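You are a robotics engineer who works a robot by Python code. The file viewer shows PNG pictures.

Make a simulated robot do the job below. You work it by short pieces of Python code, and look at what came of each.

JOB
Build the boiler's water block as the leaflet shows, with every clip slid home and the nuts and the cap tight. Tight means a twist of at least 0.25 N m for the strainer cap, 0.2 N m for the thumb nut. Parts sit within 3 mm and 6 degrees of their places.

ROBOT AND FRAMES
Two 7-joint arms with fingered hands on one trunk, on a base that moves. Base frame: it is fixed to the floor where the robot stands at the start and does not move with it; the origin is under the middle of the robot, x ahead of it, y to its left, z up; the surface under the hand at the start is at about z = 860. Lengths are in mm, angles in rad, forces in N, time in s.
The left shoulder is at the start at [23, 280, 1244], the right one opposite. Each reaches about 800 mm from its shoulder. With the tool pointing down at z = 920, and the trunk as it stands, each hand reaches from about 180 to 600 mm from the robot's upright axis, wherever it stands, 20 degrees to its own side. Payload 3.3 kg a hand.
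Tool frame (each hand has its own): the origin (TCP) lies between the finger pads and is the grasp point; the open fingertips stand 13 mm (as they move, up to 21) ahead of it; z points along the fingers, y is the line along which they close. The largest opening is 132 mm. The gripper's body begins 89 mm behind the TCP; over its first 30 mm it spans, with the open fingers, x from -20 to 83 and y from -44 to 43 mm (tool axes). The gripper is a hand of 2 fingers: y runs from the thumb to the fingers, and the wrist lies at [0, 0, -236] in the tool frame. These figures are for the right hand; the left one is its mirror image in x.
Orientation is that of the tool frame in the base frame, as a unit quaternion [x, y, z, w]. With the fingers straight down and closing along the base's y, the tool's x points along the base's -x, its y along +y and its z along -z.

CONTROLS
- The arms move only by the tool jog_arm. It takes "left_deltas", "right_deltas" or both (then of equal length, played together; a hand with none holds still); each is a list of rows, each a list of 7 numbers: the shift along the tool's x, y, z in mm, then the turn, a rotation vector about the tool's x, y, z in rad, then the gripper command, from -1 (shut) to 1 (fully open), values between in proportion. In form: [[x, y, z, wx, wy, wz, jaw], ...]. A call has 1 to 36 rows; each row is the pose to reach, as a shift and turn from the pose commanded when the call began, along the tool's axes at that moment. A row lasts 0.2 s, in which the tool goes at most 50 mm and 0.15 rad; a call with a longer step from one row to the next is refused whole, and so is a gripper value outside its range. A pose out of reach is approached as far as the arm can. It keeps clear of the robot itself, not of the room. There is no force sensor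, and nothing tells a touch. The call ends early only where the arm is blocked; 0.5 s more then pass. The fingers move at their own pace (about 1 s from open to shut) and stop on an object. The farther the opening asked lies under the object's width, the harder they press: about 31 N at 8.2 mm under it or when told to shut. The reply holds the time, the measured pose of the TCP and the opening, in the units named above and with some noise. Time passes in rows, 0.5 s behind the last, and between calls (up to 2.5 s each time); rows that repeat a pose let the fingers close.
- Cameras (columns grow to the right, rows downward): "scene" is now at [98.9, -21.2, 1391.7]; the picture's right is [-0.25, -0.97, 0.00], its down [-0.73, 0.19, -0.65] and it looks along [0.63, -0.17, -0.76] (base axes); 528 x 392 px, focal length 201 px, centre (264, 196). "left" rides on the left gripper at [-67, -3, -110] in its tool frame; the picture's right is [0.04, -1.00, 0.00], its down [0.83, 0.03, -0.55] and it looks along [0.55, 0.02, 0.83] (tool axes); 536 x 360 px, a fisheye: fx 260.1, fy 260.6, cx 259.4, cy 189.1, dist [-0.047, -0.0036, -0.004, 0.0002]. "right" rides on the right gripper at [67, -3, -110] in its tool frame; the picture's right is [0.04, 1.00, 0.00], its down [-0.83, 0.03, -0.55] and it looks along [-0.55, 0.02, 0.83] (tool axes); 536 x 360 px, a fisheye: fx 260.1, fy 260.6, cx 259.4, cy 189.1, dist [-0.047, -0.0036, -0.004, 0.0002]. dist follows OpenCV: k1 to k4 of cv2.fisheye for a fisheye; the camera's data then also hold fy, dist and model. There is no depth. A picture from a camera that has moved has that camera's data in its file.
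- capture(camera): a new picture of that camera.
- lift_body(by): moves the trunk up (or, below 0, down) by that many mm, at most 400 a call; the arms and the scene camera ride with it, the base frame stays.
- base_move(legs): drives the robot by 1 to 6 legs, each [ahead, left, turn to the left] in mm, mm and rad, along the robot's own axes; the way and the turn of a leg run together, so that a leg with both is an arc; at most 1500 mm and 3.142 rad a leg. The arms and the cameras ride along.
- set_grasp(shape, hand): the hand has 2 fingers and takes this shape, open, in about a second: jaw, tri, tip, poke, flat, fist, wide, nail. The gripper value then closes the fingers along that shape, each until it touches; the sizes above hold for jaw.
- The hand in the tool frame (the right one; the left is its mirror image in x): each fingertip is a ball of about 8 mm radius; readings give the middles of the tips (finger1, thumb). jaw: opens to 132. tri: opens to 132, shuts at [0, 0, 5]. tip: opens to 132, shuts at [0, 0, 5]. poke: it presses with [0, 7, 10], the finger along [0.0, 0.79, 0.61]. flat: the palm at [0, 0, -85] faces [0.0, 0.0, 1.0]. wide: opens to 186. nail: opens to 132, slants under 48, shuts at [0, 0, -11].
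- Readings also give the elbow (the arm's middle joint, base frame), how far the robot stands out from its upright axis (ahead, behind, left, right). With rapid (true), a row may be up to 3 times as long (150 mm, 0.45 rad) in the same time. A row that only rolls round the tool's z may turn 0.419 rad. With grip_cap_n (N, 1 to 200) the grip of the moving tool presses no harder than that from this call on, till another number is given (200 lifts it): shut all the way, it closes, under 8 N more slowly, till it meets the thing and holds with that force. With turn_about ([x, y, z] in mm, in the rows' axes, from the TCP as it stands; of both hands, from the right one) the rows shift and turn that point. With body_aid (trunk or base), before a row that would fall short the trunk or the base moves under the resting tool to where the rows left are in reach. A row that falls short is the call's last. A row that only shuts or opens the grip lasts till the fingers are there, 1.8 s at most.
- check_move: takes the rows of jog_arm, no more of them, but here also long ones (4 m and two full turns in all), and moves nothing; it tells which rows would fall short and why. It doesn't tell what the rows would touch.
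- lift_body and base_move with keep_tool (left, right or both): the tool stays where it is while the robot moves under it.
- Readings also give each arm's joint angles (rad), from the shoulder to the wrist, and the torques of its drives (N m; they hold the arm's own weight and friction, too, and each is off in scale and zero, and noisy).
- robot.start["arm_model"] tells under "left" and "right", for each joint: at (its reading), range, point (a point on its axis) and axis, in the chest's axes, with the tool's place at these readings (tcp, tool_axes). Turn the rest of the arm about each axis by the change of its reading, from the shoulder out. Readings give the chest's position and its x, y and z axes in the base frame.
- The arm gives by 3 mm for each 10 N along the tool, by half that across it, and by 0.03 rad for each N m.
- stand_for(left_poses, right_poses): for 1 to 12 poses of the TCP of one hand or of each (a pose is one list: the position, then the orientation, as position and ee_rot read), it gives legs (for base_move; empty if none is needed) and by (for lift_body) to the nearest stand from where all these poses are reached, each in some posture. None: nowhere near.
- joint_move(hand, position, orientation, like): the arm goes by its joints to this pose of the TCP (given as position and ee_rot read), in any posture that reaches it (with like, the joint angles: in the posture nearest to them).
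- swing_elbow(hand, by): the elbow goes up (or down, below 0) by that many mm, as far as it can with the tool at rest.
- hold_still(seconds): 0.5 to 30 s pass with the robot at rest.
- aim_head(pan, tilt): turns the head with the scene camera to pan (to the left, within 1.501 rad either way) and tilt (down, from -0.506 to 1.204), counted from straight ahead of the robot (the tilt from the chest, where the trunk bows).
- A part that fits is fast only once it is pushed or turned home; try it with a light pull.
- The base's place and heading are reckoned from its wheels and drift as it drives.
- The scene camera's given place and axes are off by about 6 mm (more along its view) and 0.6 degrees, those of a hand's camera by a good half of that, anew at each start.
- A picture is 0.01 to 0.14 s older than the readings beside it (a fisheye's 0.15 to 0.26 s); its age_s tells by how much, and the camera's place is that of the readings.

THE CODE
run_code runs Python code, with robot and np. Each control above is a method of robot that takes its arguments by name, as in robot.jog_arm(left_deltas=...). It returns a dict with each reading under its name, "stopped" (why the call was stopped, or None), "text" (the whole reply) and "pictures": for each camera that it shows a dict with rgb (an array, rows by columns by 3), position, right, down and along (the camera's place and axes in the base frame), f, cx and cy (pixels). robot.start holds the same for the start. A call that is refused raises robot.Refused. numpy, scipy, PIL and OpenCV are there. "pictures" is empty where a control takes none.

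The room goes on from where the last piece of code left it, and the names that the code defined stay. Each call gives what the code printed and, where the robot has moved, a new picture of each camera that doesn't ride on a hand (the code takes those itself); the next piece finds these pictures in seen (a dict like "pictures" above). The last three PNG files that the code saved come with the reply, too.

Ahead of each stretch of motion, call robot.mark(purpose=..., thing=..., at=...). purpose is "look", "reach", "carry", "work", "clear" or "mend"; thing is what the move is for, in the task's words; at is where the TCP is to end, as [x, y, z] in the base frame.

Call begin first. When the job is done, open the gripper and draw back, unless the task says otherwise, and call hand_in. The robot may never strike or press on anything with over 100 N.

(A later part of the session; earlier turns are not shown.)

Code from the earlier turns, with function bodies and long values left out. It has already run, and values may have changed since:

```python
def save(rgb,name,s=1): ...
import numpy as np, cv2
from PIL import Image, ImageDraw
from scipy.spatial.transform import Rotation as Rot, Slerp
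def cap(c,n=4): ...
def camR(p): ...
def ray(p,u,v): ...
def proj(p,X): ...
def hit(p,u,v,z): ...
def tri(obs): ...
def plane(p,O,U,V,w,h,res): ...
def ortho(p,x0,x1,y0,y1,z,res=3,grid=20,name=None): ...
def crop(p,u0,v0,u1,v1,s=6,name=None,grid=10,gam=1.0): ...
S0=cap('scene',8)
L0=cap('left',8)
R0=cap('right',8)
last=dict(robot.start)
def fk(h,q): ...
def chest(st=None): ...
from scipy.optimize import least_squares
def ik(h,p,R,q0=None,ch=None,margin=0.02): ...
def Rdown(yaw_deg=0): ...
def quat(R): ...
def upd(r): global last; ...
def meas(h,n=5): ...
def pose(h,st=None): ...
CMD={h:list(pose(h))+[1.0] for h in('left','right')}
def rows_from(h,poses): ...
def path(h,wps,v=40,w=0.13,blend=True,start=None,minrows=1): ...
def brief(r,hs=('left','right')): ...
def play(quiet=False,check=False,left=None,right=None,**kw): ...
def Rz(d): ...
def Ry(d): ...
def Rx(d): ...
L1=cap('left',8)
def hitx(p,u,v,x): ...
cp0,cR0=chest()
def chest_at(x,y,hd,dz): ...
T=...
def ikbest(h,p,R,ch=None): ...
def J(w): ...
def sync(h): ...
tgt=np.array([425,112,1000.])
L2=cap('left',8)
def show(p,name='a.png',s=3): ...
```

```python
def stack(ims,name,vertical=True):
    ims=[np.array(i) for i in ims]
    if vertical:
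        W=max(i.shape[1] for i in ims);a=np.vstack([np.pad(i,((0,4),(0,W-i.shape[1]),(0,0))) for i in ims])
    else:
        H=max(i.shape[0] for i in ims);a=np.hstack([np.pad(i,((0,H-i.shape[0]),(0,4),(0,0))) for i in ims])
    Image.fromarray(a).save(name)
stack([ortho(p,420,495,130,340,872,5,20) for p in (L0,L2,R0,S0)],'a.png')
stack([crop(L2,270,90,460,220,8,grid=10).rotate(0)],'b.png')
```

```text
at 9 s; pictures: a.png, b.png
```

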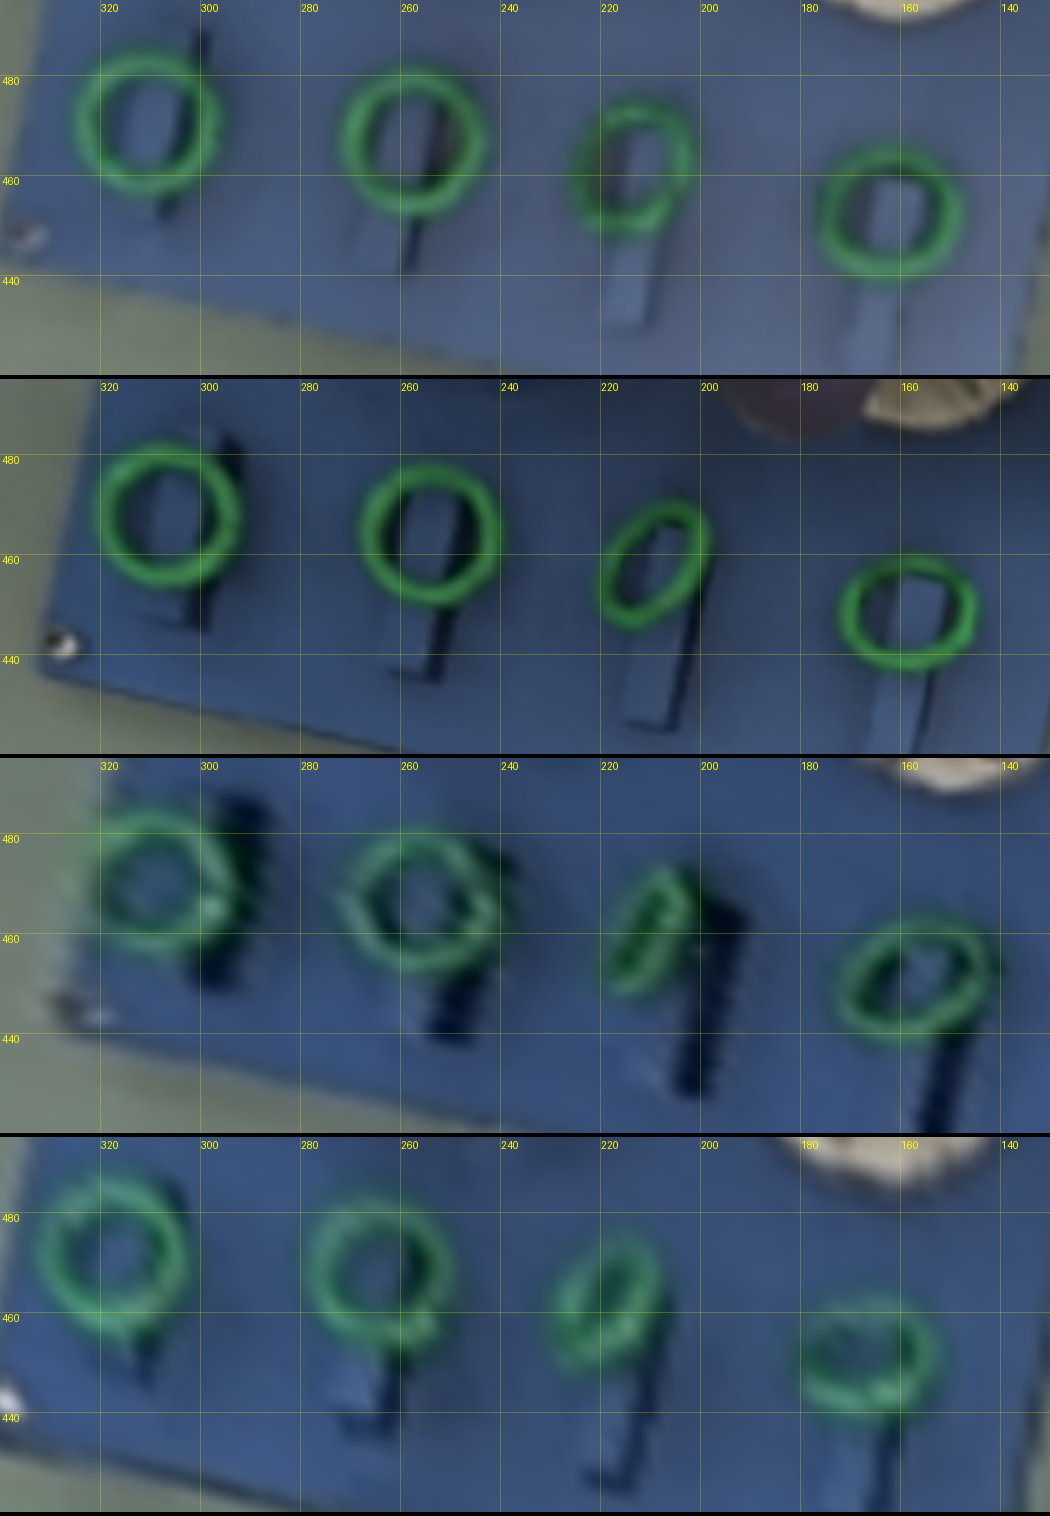

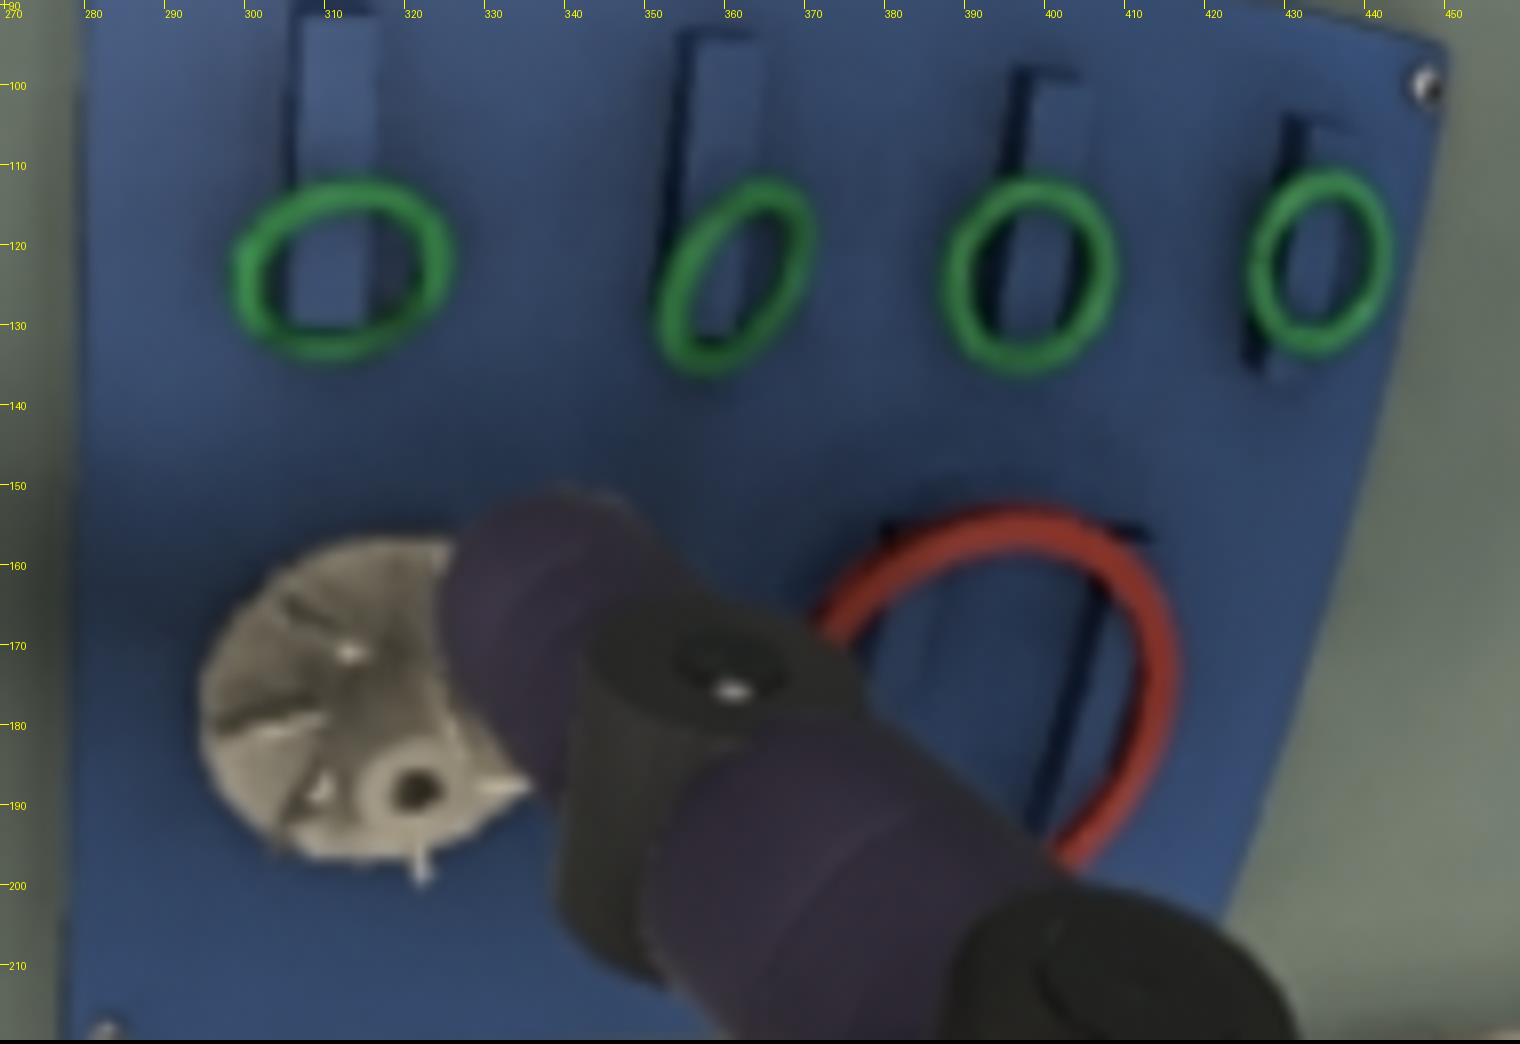

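```python
VIEWS={};OBS={}
def addview(name,p,cam,stand):
    p=dict(p);p['cam']=cam;p['stand']=stand;VIEWS[name]=p;return p
for n,p,c in(('L0',L0,'left'),('L1',L1,'left'),('L2',L2,'left'),('R0',R0,'right'),('S0',S0,'scene')): addview(n,p,c,0)
def F3(X,Y): return (535.5-X/3,359.5-Y/3)
def N25(X,Y): return (X/2.5-.5,Y/2.5-.5)
def N3(X,Y): return (X/3-.5,Y/3-.5)
raw={'scrFL':dict(L2=(871,640),L0=(716,82),R0=(1060,316),S0=(588,687)),
'scrNL':dict(L2=(886,1071),L0=(678,278),R0=(1119,155),S0=(559,833)),
'scrFR':dict(L2=(1574,577),L0=(1156,251),R0=(504,136),S0=(993,672)),
'scrNR':dict(L0=(1108,389),S0=(1037,812)),
'trayFR':dict(L2=(757,419),R0=(1039,438),S0=(570,614)),
'trayNL':dict(L2=(263,777),L0=(365,142),S0=(317,762)),
'shaft':dict(L2=(1137,809),L0=(810,213),R0=(1055,208),S0=(644,734)),
'studN':dict(L2=(1205,1033),L0=(796,322),R0=(1108,130)),
'studF':dict(L2=(1121,585),L0=(843,118),R0=(1041,307)),
'nut1':dict(L2=(1414,496),L0=(1069,135),R0=(705,266),S0=(851,633)),
'imp':dict(L2=(641,513),L0=(607,6),R0=(1109,399)),
'earL':dict(L2=(1044,274),R0=(853,500),L1=(1378,936),S0=(700,547)),
'earR':dict(R0=(695,464),L1=(1512,862),S0=(807,543)),
'mtop':dict(R0=(798,553),L1=(1496,770),S0=(751,492)),
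'g1':dict(L2=(303,711),L0=(393,104),S0=(350,728)),
'g2':dict(L2=(411,706),L0=(466,96),R0=(1185,354),S0=(409,717)),
'brass':dict(L2=(1380,747),L0=(926,250),R0=(984,165),S0=(728,715))}
conv=dict(L2=F3,L1=F3,L0=N25,R0=N25,S0=N3)
for pn,d in raw.items():
    for vn,xy in d.items(): OBS[(vn,pn)]=conv[vn](*xy)
def montage(keys,name='a.png',half=8,s=10,cols=10,uv=None,gam=1.0):
    tiles=[]
    for k in keys:
        p=VIEWS[k[0]];u,v=uv[k] if uv else OBS[k]
        n=2*half*s;g=(np.arange(n)+.5)/s-half
        mx,my=np.meshgrid(u+g,v+g)
        a=cv2.remap(p['rgb'],mx.astype(np.float32),my.astype(np.float32),cv2.INTER_CUBIC)
        if gam!=1:a=(255*(a/255.)**gam).astype(np.uint8)
        im=Image.fromarray(a);d=ImageDraw.Draw(im)
        c=n/2
        for a0,a1 in((-n/2,-n/4),(n/4,n/2)):
            d.line([(c+a0,c),(c+a1,c)],fill=(255,0,255));d.line([(c,c+a0),(c,c+a1)],fill=(255,0,255))
        d.ellipse([c-1,c-1,c+1,c+1],fill=(255,0,255))
        d.text((2,2),'%s %s'%k,fill=(255,255,0));tiles.append(np.array(im))
    while len(tiles)%cols: tiles.append(np.zeros_like(tiles[0]))
    Image.fromarray(np.vstack([np.hstack(tiles[i:i+cols]) for i in range(0,len(tiles),cols)])).save(name)
montage(list(OBS))
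```

```text
at 9 s; pictures: a.png
```

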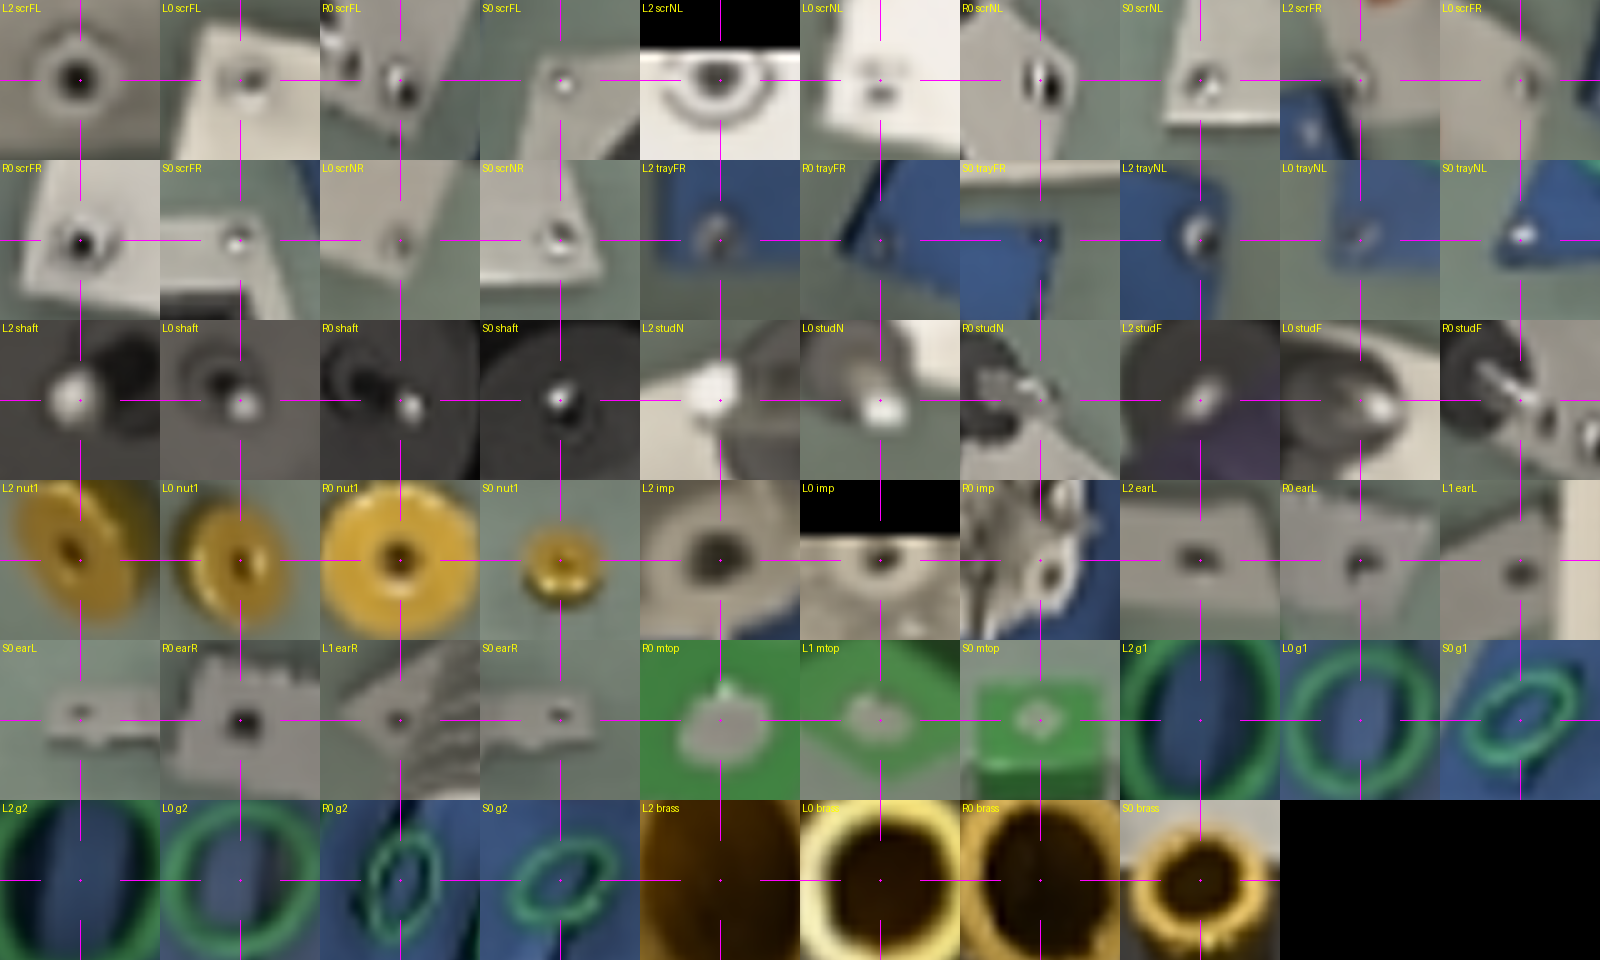

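```python
def nudge(keys,offs,s=10):
    for k,o in zip(keys,offs):
        if o is None: OBS.pop(k,None)
        else: OBS[k]=(OBS[k][0]+o[0]/s,OBS[k][1]+o[1]/s)
keys=list(OBS)
nudge(keys,[(-2,0),(6,2),(2,4),(1,0),(-3,-2),(-1,5),(3,3),(6,3),(-3,0),(4,0),
(3,3),(-3,-2),(-1,2),(-2,-1),(-3,-4),(2,0),None,(1,-3),(0,-2),(3,-5),
(-6,-2),(3,5),(11,6),(0,-3),(-7,-10),(2,10),None,(0,0),(18,6),(2,-3),
(-9,-8),(4,2),(1,-1),(1,0),(-1,-2),(1,-2),(11,15),(-2,-2),(2,3),(1,13),
(1,-6),(3,2),(-1,0),(0,-4),(4,12),(-1,0),(-1,-2),(0,0),(0,2),(0,-2),
(2,1),(0,0),(3,4),(2,3),None,(7,3),(6,3),(0,0)])
def sample(p,uv,ch=None):
    a=p['rgb'].astype(np.float32)
    uv=np.asarray(uv,np.float32);sh=uv.shape[:-1];uv=uv.reshape(1,-1,2) if uv.ndim==2 else uv
    return cv2.remap(a,uv[...,0],uv[...,1],cv2.INTER_CUBIC,borderMode=cv2.BORDER_REPLICATE).reshape(sh+(3,))
def edges(p,uv,nrm,w=3,vec=None,step=0.25):
    t=np.arange(-w,w+1e-6,step)
    c=sample(p,uv[:,None,:]+nrm[:,None,:]*t[None,:,None])
    k=2;g=(c[:,2*k:]-c[:,:-2*k]);tt=t[k:-k]
    g=np.linalg.norm(g,axis=2) if vec is None else g@np.asarray(vec,float)
    i=np.argmax(g,1);ok=(i>0)&(i<len(tt)-1);i=np.clip(i,1,len(tt)-2);r=np.arange(len(i))
    a,b,c_=g[r,i-1],g[r,i],g[r,i+1];d=np.clip(0.5*(a-c_)/np.where(np.abs(a-2*b+c_)<1e-6,-1e-6,a-2*b+c_),-1,1)
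    return uv+nrm*(tt[i]+d*step)[:,None],np.where(ok,b,0)
def toolpose_of(p):
    Rm,tm=MOUNT[p['cam']];R=camR(p)@Rm.T;return p['position']-R@tm,R
def orth(a):
    u,s,vt=np.linalg.svd(a);return u@vt
# nominal mounts from a reading and a picture that share the pose
pl_,Rl_=pose('left');print(Rl_.T@(L2['position']-pl_),(Rl_.T@camR(L2)).T,last['left_fingertips'])
```

```text
[ -67.57    -1.913 -109.766] [[ 0.043 -0.999  0.   ]
 [ 0.833  0.035 -0.553]
 [ 0.552  0.024  0.833]] [[0.1, 43.1, 5.1], [0.0, -44.1, 5.2]]
at 9 s; pictures: none, as the robot has not moved
```

```python
MOUNT={'left':(orth(np.array([[0.040,-0.9992,0],[0.8324,0.0334,-0.5533],[0.5528,0.0221,0.833]]).T),np.array([-67,-3,-110.])),
'right':(orth(np.array([[0.040,0.9992,0],[-0.8324,0.0334,-0.5533],[-0.5528,0.0221,0.833]]).T),np.array([67,-3,-110.]))}
def sphere_outline(p,C,r,n=72):
    d=C-p['position'];D=np.linalg.norm(d);d/=D
    a=p['right']-d*(d@p['right']);a/=np.linalg.norm(a);b=np.cross(d,a)
    th=np.linspace(0,2*np.pi,n,endpoint=False);al=np.arcsin(r/D)
    dirs=np.cos(al)*d+np.sin(al)*(np.cos(th)[:,None]*a+np.sin(th)[:,None]*b)
    return proj(p,p['position']+dirs*D)
def overlay(p,curves,box=None,s=6,name='a.png',gam=1.0,pts=None,flip=False):
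    if box is None:
        a=np.vstack(curves);box=(max(0,int(a[:,0].min())-10),max(0,int(a[:,1].min())-10),min(p['rgb'].shape[1],int(a[:,0].max())+10),min(p['rgb'].shape[0],int(a[:,1].max())+10))
    im=crop(p,*box,s=s,gam=gam,grid=0 if flip else 10);d=ImageDraw.Draw(im)
    cols=[(255,0,255),(0,255,255),(255,255,0),(0,255,0),(255,128,0)]
    for i,c in enumerate(curves):
        for u,v in c:
            x=(u-box[0]+.5)*s;y=(v-box[1]+.5)*s;d.ellipse([x-1,y-1,x+1,y+1],fill=cols[i%5])
    if flip: im=im.rotate(180)
    if name: im.save(name)
    return im
ims=[]
for vn,tips in(('L0',[[0,74,5.1],[0,-74.7,5.4]]),('L2',[[0,43.1,5.1],[0,-44.1,5.2]]),('R0',[[0,74.1,5],[0,-74.3,5.3]])):
    p=VIEWS[vn];tp,tR=toolpose_of(p);print(vn,tp)
    for t in tips:
        c=sphere_outline(p,tp+tR@np.array(t),8);m=c.mean(0).astype(int)
        ims.append(overlay(p,[c],(m[0]-28,m[1]-28,m[0]+28,m[1]+28),9,None))
a=np.vstack([np.hstack([np.array(i) for i in ims[k::2]]) for k in(0,1)]);Image.fromarray(a).save('a.png')
```

```text
L0 [ 384.99   140.049 1195.768]
L2 [423.232 111.082 998.628]
R0 [ 415.994 -226.253 1159.534]
at 9 s; pictures: a.png
```

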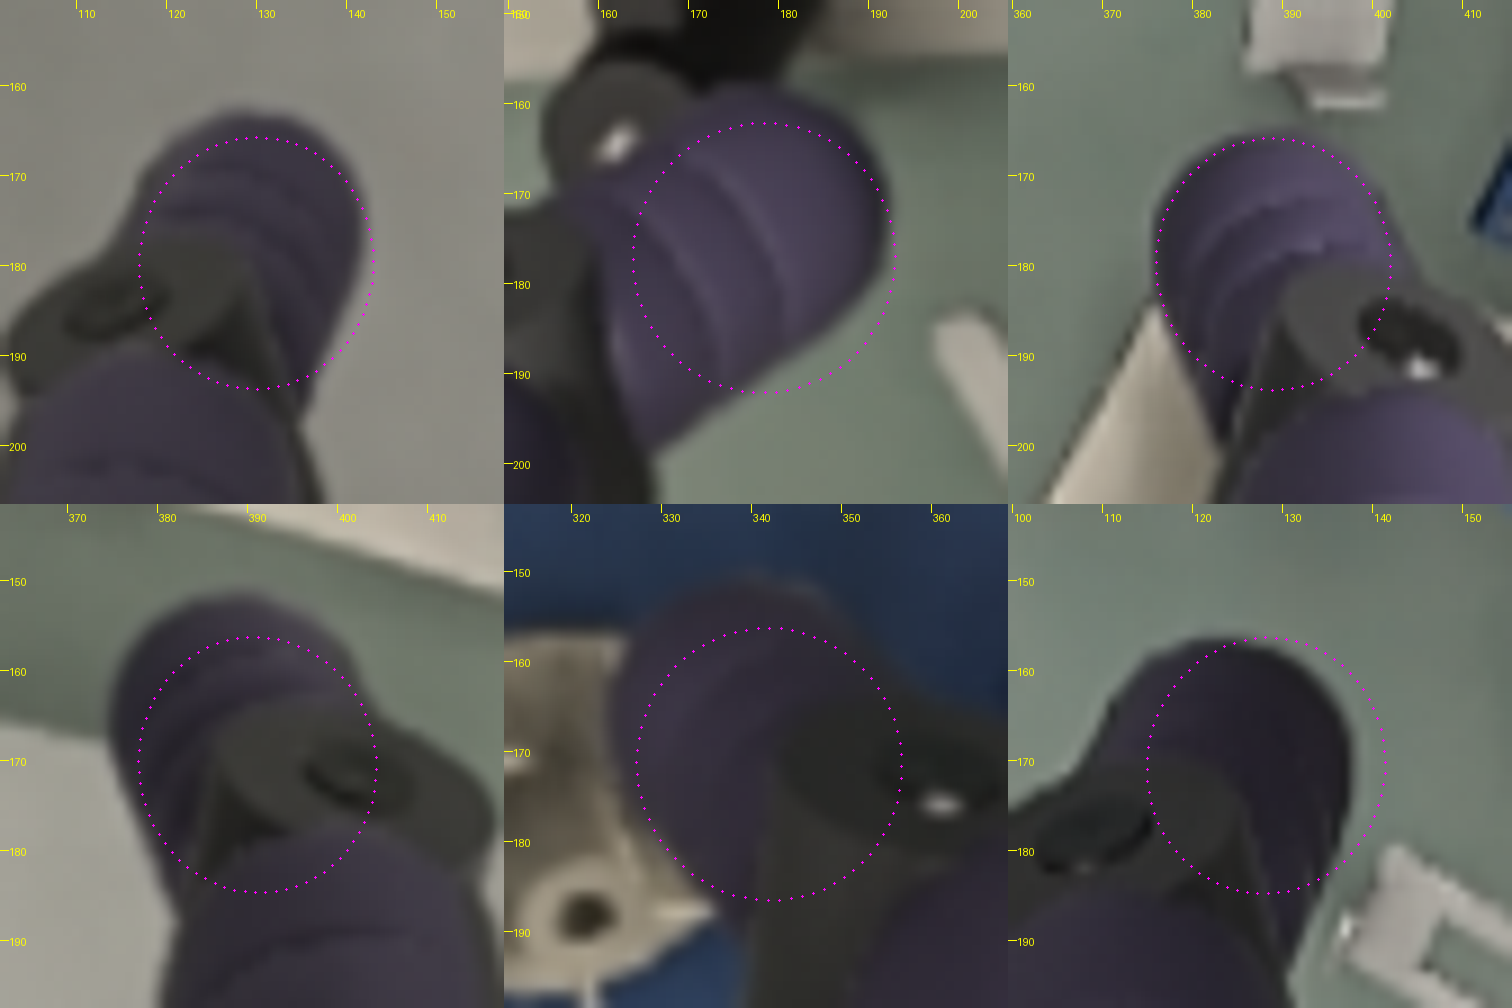

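```python
CORR={c:np.zeros(6) for c in('left','right','scene')}   # camera-frame shift (mm), rotation (rad)
STAND={0:np.zeros(3)};SPIV={0:np.zeros(3)};VCOR={};PTS={};TIPOBS=[];CIRC={};COBS={}
def corrected(p,c=None,st=None,vc=None):
    c=CORR[p['cam']] if c is None else c;st=STAND[p['stand']] if st is None else st
    R=camR(p);pos=p['position']+R@c[:3];R=R@Rot.from_rotvec(c[3:]).as_matrix()
    if vc is not None: pos=pos+vc[:3];R=Rot.from_rotvec(vc[3:]).as_matrix()@R
    Rs=Rz(np.degrees(st[2]));pv=SPIV[p['stand']]
    pos=Rs@(pos-pv)+pv+[st[0],st[1],0];R=Rs@R
    q=dict(p);q['position']=pos;q['right'],q['down'],q['along']=R.T;return q
def V(n,usevc=True): return corrected(VIEWS[n],vc=VCOR.get(n) if usevc else None)
def BA(verbose=True,sv=(0.3,0.0007),only=None):
    obs={k:v for k,v in OBS.items() if only is None or k[0] in only}
    cnt={}
    for k in obs: cnt[k[1]]=cnt.get(k[1],0)+1
    obs={k:v for k,v in obs.items() if cnt[k[1]]>1}
    pn=sorted({k[1] for k in obs});vn=sorted({k[0] for k in obs});sn=sorted(s for s in STAND if s!=0);cn=['left','right','scene']
    for n in pn:
        if n not in PTS: PTS[n]=tri([(V(k[0]),*uv) for k,uv in obs.items() if k[1]==n])[0]
    x0=np.concatenate([CORR[c] for c in cn]+[STAND[s] for s in sn]+[VCOR.get(v,np.zeros(6)) for v in vn]+[PTS[n] for n in pn])
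    def unpack(x):
        i=0;C={};S={0:np.zeros(3)};W={};P={}
        for c in cn:C[c]=x[i:i+6];i+=6
        for s in sn:S[s]=x[i:i+3];i+=3
        for v in vn:W[v]=x[i:i+6];i+=6
        for n in pn:P[n]=x[i:i+3];i+=3
        return C,S,W,P
    byv={v:[k for k in obs if k[0]==v] for v in vn}
    def f(x):
        C,S,W,P=unpack(x);r=[]
        for v in vn:
            p=VIEWS[v];q=corrected(p,C[p['cam']],S[p['stand']],W[v])
            r.append(((proj(q,np.array([P[k[1]] for k in byv[v]]))-np.array([obs[k] for k in byv[v]]))/0.35).ravel())
        for c in cn: r.append(C[c]/(np.array([2,2,3,.004,.004,.004])*(2 if c=='scene' else 1)))
        for s in sn: r.append(S[s]/[5,5,.01])
        for v in vn: r.append(W[v]/([sv[0]]*3+[sv[1]]*3))
        for v,t,uv,sg in TIPOBS:
            p=VIEWS[v];tp,tR=toolpose_of(p);r.append((proj(corrected(p,C[p['cam']],np.zeros(3)),tp+tR@np.array(t))-uv)/sg)
        return np.concatenate(r)
    s=least_squares(f,x0,loss='soft_l1',x_scale='jac',max_nfev=30)
    C,S,W,P=unpack(s.x);CORR.update(C);STAND.update(S);VCOR.update(W);PTS.update(P)
    sd=np.sqrt(np.diag(np.linalg.pinv(s.jac.T@s.jac)));Cs,Ss,_,Ps=unpack(sd)
    if verbose:
        for c in cn: print(c,np.round(C[c][:3],2),np.round(C[c][3:]*1000,1),'+-',np.round(Cs[c][:3],2),np.round(Cs[c][3:]*1000,1))
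        for s_ in sn: print('stand',s_,S[s_],Ss[s_])
        for n in pn: print('%-7s'%n,np.round(P[n],1),np.round(Ps[n],1),' '.join('%s:%.1f'%(k[0],np.linalg.norm(proj(V(k[0]),P[n])-obs[k])) for k in obs if k[1]==n))
def tipobs(v,t,d,sg=1.0):
    p=VIEWS[v];tp,tR=toolpose_of(p);TIPOBS.append((v,t,proj(p,tp+tR@np.array(t))+d,sg))
BA()
for v,t in(('L0',[0,74,5.1]),('L0',[0,-74.7,5.4]),('L2',[0,43.1,5.1]),('L2',[0,-44.1,5.2]),('R0',[0,74,5.1]),('R0',[0,-74.5,5.4])):
    p=VIEWS[v];tp,tR=toolpose_of(p);X=tp+tR@np.array(t);print(v,t,proj(corrected(p),X)-proj(p,X))
```

```text
left [ 1.08  2.04 -1.62] [-2.4  1.5  4.7] +- [0.66 1.12 1.22] [3.1 2.1 2.3]
right [ 0.64 -0.81  1.25] [-1.2  5.4  3.1] +- [1.74 1.51 1.47] [3.1 3.7 2.9]
scene [ 0.49 -2.01 -2.09] [-1.6 11.7  4.5] +- [2.31 2.74 1.83] [4.2 3.9 2.8]
brass   [359.4 -37.3 930.1] [0.7 0.7 2. ] L0:0.1 R0:0.1 S0:0.2
earL    [635.4 -52.1 865.4] [1.2 1.2 2.3] L2:0.4 R0:0.3 L1:0.2 S0:0.1
earR    [ 607.5 -181.7  865.1] [1.4 1.7 2.5] R0:0.3 L1:0.3 S0:0.1
g1      [469.  306.  877.5] [1.  1.2 2.4] L2:0.2 L0:0.1 S0:0.3
g2      [464.7 253.5 878.4] [0.9 0.9 2.3] L2:0.1 L0:0.1 R0:0.2 S0:0.1
imp     [516.2 157.5 890.6] [1.  0.5 2.3] L2:0.1 L0:0.3 R0:0.3
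mtop    [ 622.3 -116.6  948.6] [1.2 1.4 2. ] R0:0.2 L1:0.2 S0:0.2
nut1    [ 454.7 -187.2  872.5] [0.9 1.4 2.3] L2:0.2 L0:0.3 R0:0.0 S0:0.1
scrFL   [460.4  89.5 871.1] [0.7 0.5 2.2] L2:0.4 L0:0.4 R0:0.6 S0:0.1
scrFR   [ 373.1 -312.9  868.7] [1.2 2.2 2.6] L2:0.3 L0:0.3 R0:0.0 S0:0.0
scrNL   [319.6 120.2 869.7] [0.6 0.5 2.2] L2:0.0 L0:0.3 R0:0.3 S0:0.2
scrNR   [ 231.5 -282.8  868. ] [1.6 2.3 3.2] L0:0.2 S0:0.2
shaft   [374.9  36.7 908.3] [0.5 0.6 1.9] L2:0.1 L0:0.2 R0:0.1 S0:0.3
studF   [437.9  24.3 927.4] [1.4 0.8 2.2] L2:3.3 L0:3.2 R0:0.8
studN   [310.6  50.6 939. ] [1.2 1.3 3.6] L2:0.1 L0:0.2
trayFR  [568.  108.6 866.6] [1.3 0.7 2.4] L2:0.1 R0:0.1
trayNL  [446.1 333.7 869.7] [1.  1.3 2.4] L2:0.1 L0:0.0 S0:0.2
L0 [0, 74, 5.1] [-0.655 -3.349]
L0 [0, -74.7, 5.4] [-3.442 -4.62 ]
L2 [0, 43.1, 5.1] [-1.373 -3.821]
L2 [0, -44.1, 5.2] [-3.359 -4.621]
R0 [0, 74, 5.1] [-1.29   0.655]
R0 [0, -74.5, 5.4] [-3.388  1.459]
at 9 s; pictures: none, as the robot has not moved
```

```python
OBS.pop(('L2','studF'))
tipobs('L0',[0,74,5.1],[-1,-3]);tipobs('L0',[0,-74.7,5.4],[-2.6,-3.8]);tipobs('L2',[0,43.1,5.1],[-1,-3.4]);tipobs('L2',[0,-44.1,5.2],[-2.4,-3.8])
tipobs('R0',[0,74,5.1],[-0.3,-0.6]);tipobs('R0',[0,-74.5,5.4],[-3.6,1])
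BA()
def circ(c,r,n=72,nrm=(0,0,1),a0=0,a1=360):
    th=np.radians(np.linspace(a0,a1,n,endpoint=(a1-a0)!=360));nz=np.array(nrm,float);nz/=np.linalg.norm(nz)
    e1=np.array([1.,0,0])-nz*nz[0];e1/=np.linalg.norm(e1);e2=np.cross(nz,e1)
    return np.asarray(c,float)+r*(np.cos(th)[:,None]*e1+np.sin(th)[:,None]*e2)
sx,sy=PTS['shaft'][:2]
ims=[]
for vn in('L2','L0','R0'):
    p=V(vn);cs=[proj(p,circ([sx,sy,z],r,48)) for r,z in((41,920),(36,920),(30,916),(30,890))]
    m=cs[0].mean(0).astype(int);h=60 if vn=='L2' else 30
    ims.append(overlay(p,cs,(m[0]-h,max(0,m[1]-h),m[0]+h,m[1]+h),900//(2*h) if vn=='L2' else 8,None,gam=0.6))
stack([ims[0],np.vstack([np.array(ims[1]),np.array(ims[2])])],'a.png',False)
```

```text
left [ 0.86  1.61 -1.17] [-2.7  1.8  5.2] +- [0.42 0.44 0.63] [2.1 1.7 1.6]
right [ 0.44 -0.1   1.76] [0.8 5.2 3.8] +- [0.72 0.58 0.76] [2.6 2.8 2.1]
scene [ 0.01 -1.98 -1.86] [-1.9 12.6  4.6] +- [2.24 2.55 1.4 ] [4.1 3.5 2.4]
brass   [359.5 -37.2 929.8] [0.5 0.6 1.1] L0:0.1 R0:0.0 S0:0.2
earL    [635.7 -52.3 864.7] [0.9 0.8 1.3] L2:0.5 R0:0.2 L1:0.2 S0:0.1
earR    [ 607.8 -181.9  864.3] [1.2 1.  1.5] R0:0.3 L1:0.3 S0:0.1
g1      [469.  305.8 877.1] [0.9 1.2 1.9] L2:0.2 L0:0.1 S0:0.3
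g2      [464.8 253.4 878. ] [0.8 0.8 1.8] L2:0.1 L0:0.1 R0:0.2 S0:0.0
imp     [516.3 157.5 889.9] [1.  0.5 1.7] L2:0.1 L0:0.3 R0:0.4
mtop    [ 622.7 -116.8  947.9] [0.9 0.8 1.1] R0:0.2 L1:0.1 S0:0.2
nut1    [ 454.8 -187.4  871.9] [0.8 0.8 1.3] L2:0.3 L0:0.3 R0:0.1 S0:0.1
scrFL   [460.4  89.4 870.7] [0.6 0.5 1.5] L2:0.3 L0:0.4 R0:0.4 S0:0.1
scrFR   [ 373.1 -313.2  867.9] [0.9 1.2 1.5] L2:0.3 L0:0.2 R0:0.1 S0:0.1
scrNL   [319.7 120.2 869.7] [0.5 0.5 1.5] L2:0.1 L0:0.3 R0:0.2 S0:0.2
scrNR   [ 231.4 -282.9  867.6] [1.2 1.8 2.3] L0:0.2 S0:0.2
shaft   [374.9  36.8 907.9] [0.4 0.5 1.1] L2:0.0 L0:0.1 R0:0.3 S0:0.3
studF   [438.9  21.2 932.3] [1.  0.6 1.4] L0:0.5 R0:0.5
studN   [310.5  50.6 938.3] [1.1 1.3 3.1] L2:0.1 L0:0.2
trayFR  [568.3 108.5 865.8] [1.1 0.6 1.7] L2:0.0 R0:0.0
trayNL  [446.1 333.5 869.4] [0.8 1.3 1.9] L2:0.1 L0:0.1 S0:0.2
at 9 s; pictures: a.png
```

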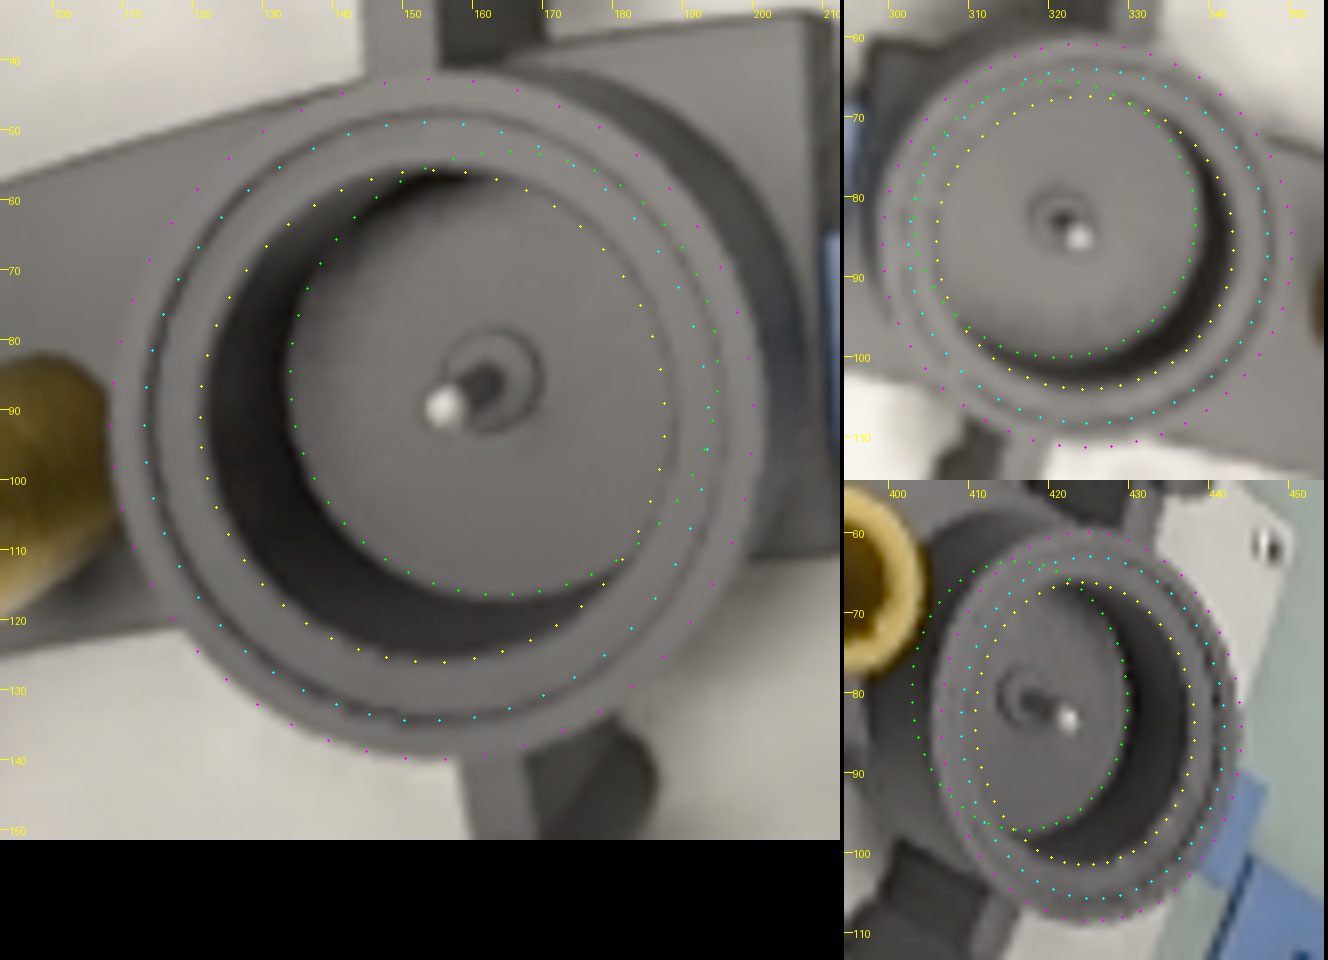

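```python
def toolhit(vn,u,v,axis,val):
    p=VIEWS[vn];tp,tR=toolpose_of(p);q=corrected(p,st=np.zeros(3));o=tR.T@(q['position']-tp);d=tR.T@ray(q,u,v)
    return o+d*(val-o[axis])/d[axis]
for XY in[(372,432),(1277,402),(524,560),(1173,537)]: print('w70',toolhit('L2',*F3(*XY),0,-11))
for XY in[(372,420),(1290,392),(400,560),(1255,520)]: print('w132',toolhit('L1',*F3(*XY),0,-11))
def base(legs,**kw):
    global CUR
    r=robot.base_move(legs=legs,**kw);upd(r)
    prev=CUR;CUR=max(STAND)+1
    SPIV[CUR]=np.r_[r['robot x, y, heading'][:2],0]
    d=Rz(np.degrees(STAND[prev][2]))@(SPIV[CUR]-SPIV[prev])+SPIV[prev]-SPIV[CUR]
    STAND[CUR]=STAND[prev]+np.r_[d[:2],0]
    for h in('left','right'): sync(h)
    print('t',r['t'],'stopped',r['stopped'],'base',r['robot x, y, heading'],'stand',CUR,'L',last['left_position'],'R',last['right_position'],'chest',last['chest position'])
    return r
CUR=0
robot.mark(purpose='reach',thing='impeller',at=[518,160,999])
r=base([[94,49,0]])
L3=addview('L3',cap('left',8),'left',CUR);R3=addview('R3',cap('right',8),'right',CUR);S3=addview('S3',cap('scene',8),'scene',CUR)
show(L3,'a.png');show(R3,'b.png')
```

```text
w70 [-11.    -56.848 -50.065]
w70 [-11.     54.234 -49.62 ]
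w70 [-11.    -46.178 -19.379]
w70 [-11.     50.598 -18.389]
w132 [-11.    -55.736 -52.195]
w132 [-11.     55.412 -51.568]
w132 [-11.    -67.85  -20.143]
w132 [-11.     64.469 -22.019]
t 10.6 stopped None base [93.3, 50.8, -0.004] stand 1 L [518.7, 158.7, 999.4] R [509.1, -178.2, 1158.4] chest [102.0, 47.5, 1243.0]
at 11 s; pictures: scene, a.png, b.png
```

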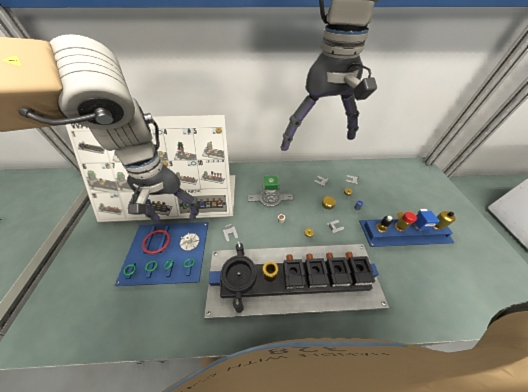

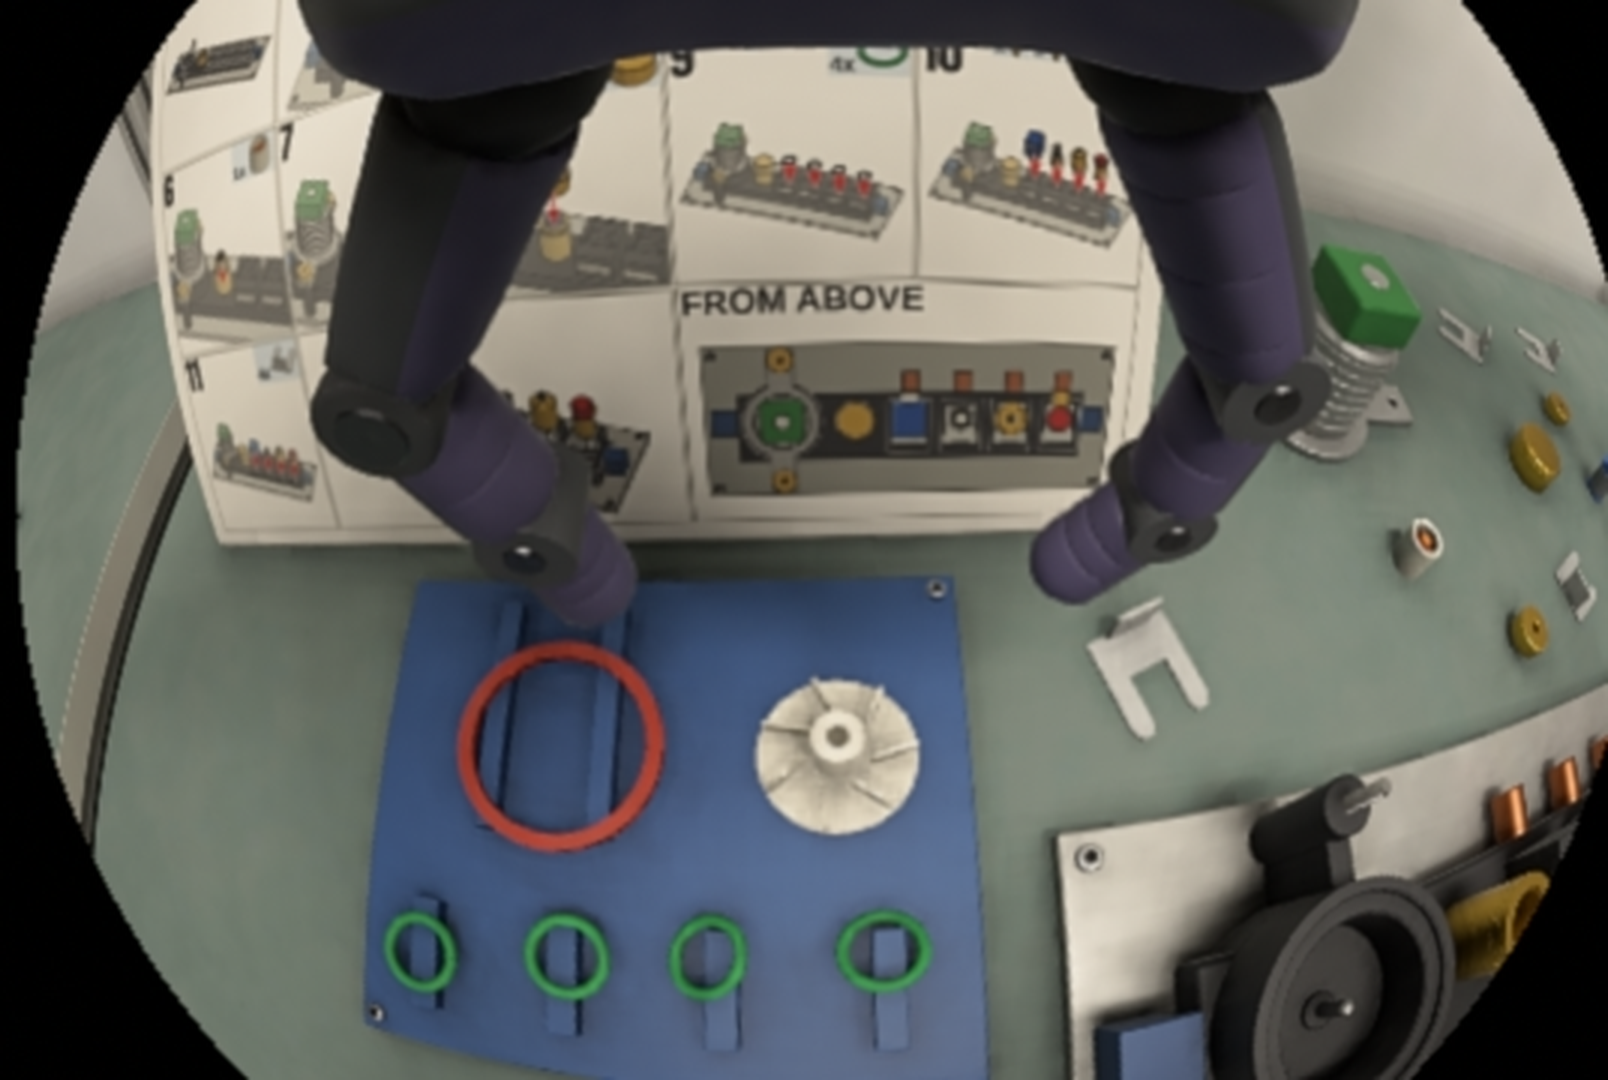

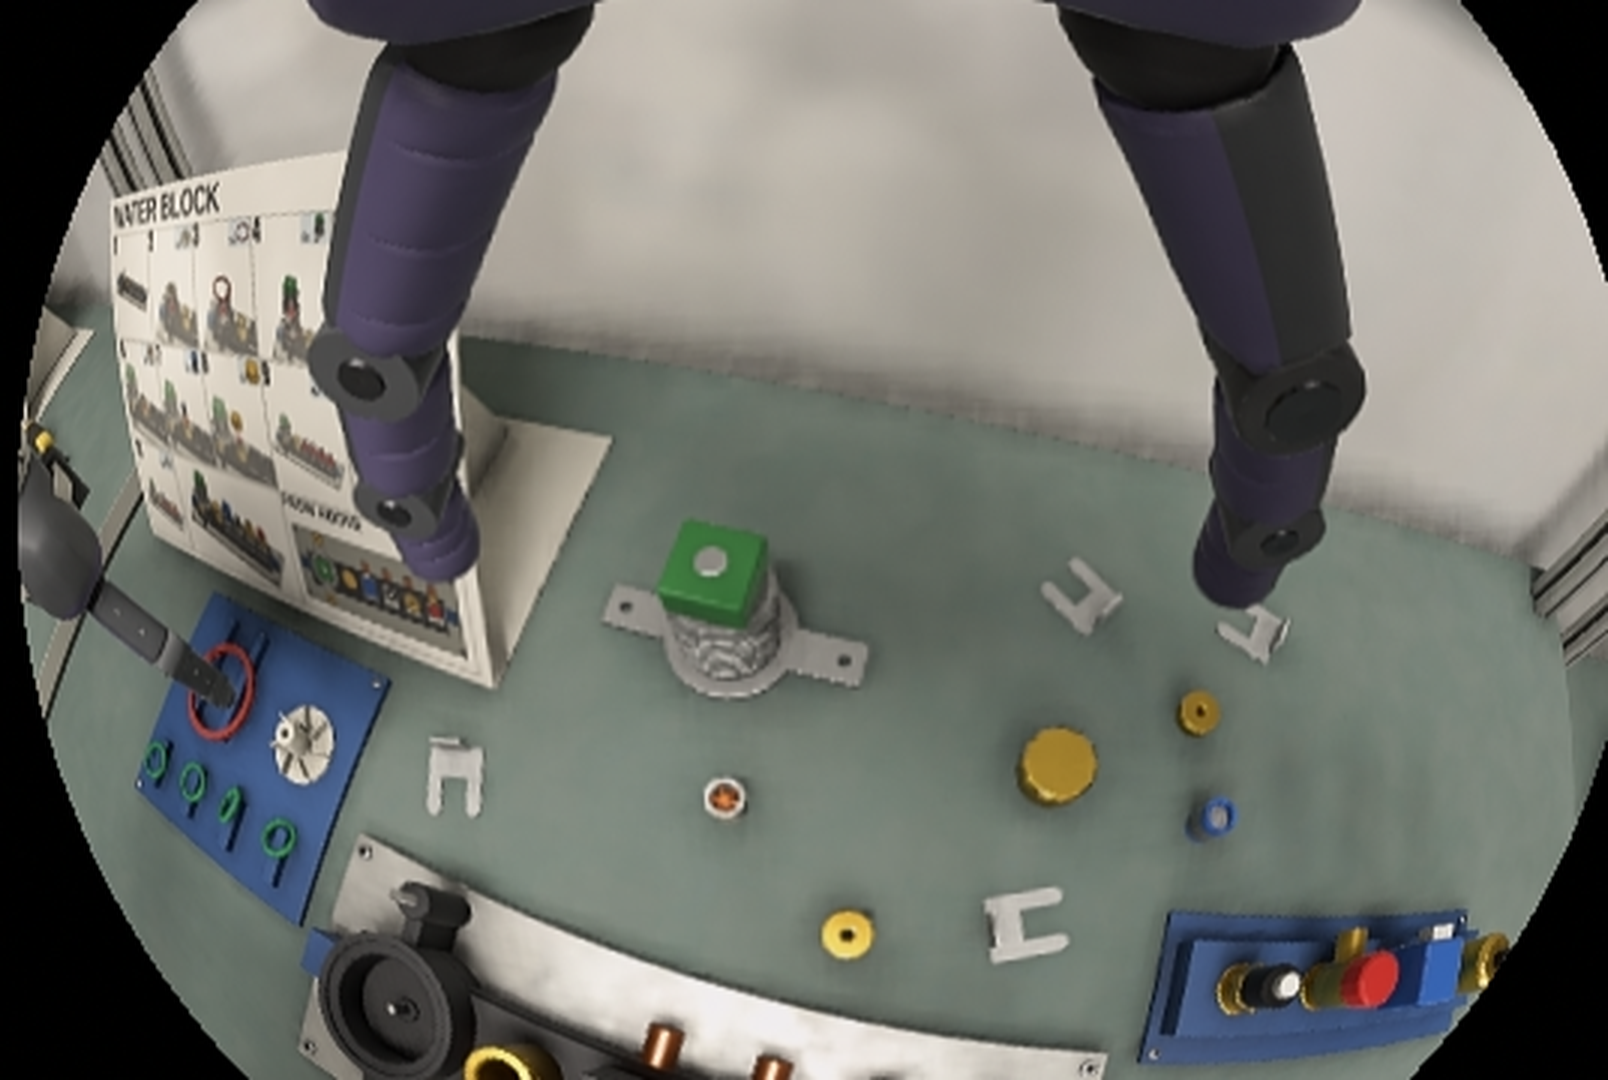

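```python
def propose(d):
    ks=[]
    for vn,pns in d.items():
        for pn in pns.split():
            OBS[(vn,pn)]=tuple(proj(V(vn),PTS[pn]));ks.append((vn,pn))
    montage(ks,cols=min(10,len(ks)));return ks
ks=propose({'L3':'scrFL trayFR trayNL imp shaft studF nut1 earR mtop g1 g2','R3':'scrFL scrNL scrFR trayFR imp shaft nut1 earL earR mtop studF','S3':'scrFL scrNL scrFR scrNR trayNL shaft nut1 earL earR mtop g1 g2 brass'})
```

```text
at 11 s; pictures: a.png
```

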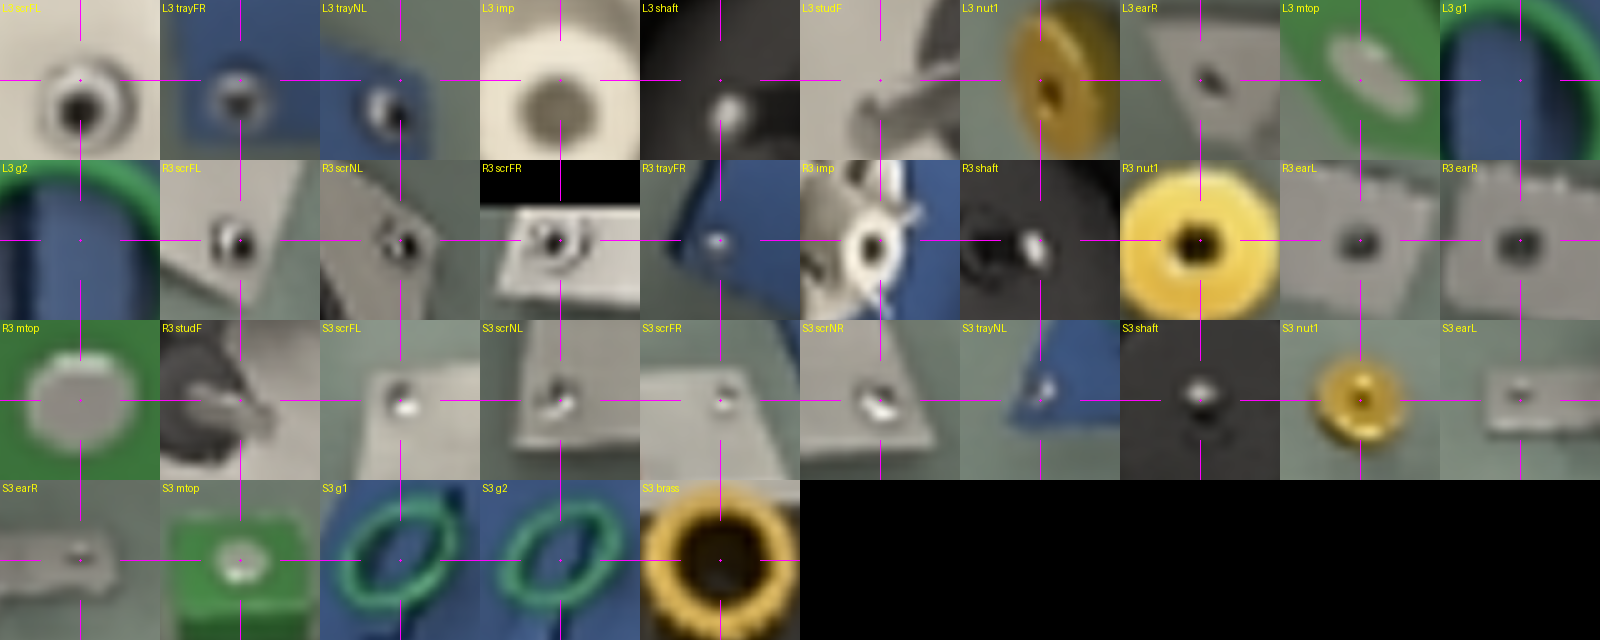

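```python
for i in range(3):
    p=robot.capture(camera='left')['pictures']['left'];print(p['position'],p['along'],p['age_s'])
print(L3['position'],L3['along']);print(L2['position'],L2['along'])
q=cap('left',8)
g=lambda p:cv2.cvtColor(p['rgb'],cv2.COLOR_RGB2GRAY).astype(np.float32)[20:150,150:400]
print(cv2.phaseCorrelate(g(q),g(L3)))
print(last['text'])
```

```text
[ 453.5  173.4 1106.9] [ 0.537 -0.127 -0.834] 0.205
[ 453.5  173.4 1106.9] [ 0.537 -0.127 -0.834] 0.205
[ 453.5  173.4 1106.9] [ 0.537 -0.127 -0.834] 0.205
[ 453.5  173.4 1106.9] [ 0.537 -0.127 -0.834]
[ 358.3  126.7 1108.8] [ 0.536 -0.126 -0.834]
((0.003602357687384483, 0.49867476869322047), 0.9946544535884151)
t: 10.6
left_position: [518.7, 158.7, 999.4]
left_ee_rot: [0.995, -0.097, -0.002, -0.001]
left_width: 70.3
left_shape: jaw
left_fingertips: [[0.1, 43.1, 5.1], [0.0, -44.1, 5.2]]
left_joint angles: [1.983, 0.077, -1.984, 1.436, -1.246, 0.442, 1.159]
left_joint torques: [14.96, 1.45, 5.81, -0.82, -0.18, -0.1, 0.12]
left_elbow: [388.2, 324.6, 1347.2]
right_position: [509.1, -178.2, 1158.4]
right_ee_rot: [0.001, 1.0, 0.0, -0.001]
right_width: 132.0
right_shape: jaw
right_fingertips: [[0.0, 74.2, 4.8], [-0.2, -74.0, 5.3]]
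right_joint angles: [2.4, 0.293, -2.101, 1.443, -1.463, 0.791, 0.981]
right_joint torques: [12.94, 1.42, 3.91, -2.61, -0.06, -0.17, 0.05]
right_elbow: [321.0, -290.6, 1442.9]
trunk travel left (down, up): [-525.0, 236.0]
robot x, y, heading: [93.3, 50.8, -0.004]
stands out: [468.0, 304.0, 344.0, 415.0]
chest position: [102.0, 47.5, 1243.0]
chest axes: [[0.9998, -0.0019, -0.0195], [0.0019, 1.0, 0.0003], [0.0195, -0.0004, 0.9998]]
head pan, tilt: [-0.255, 0.855]
at 11 s; pictures: none, as the robot has not moved
```

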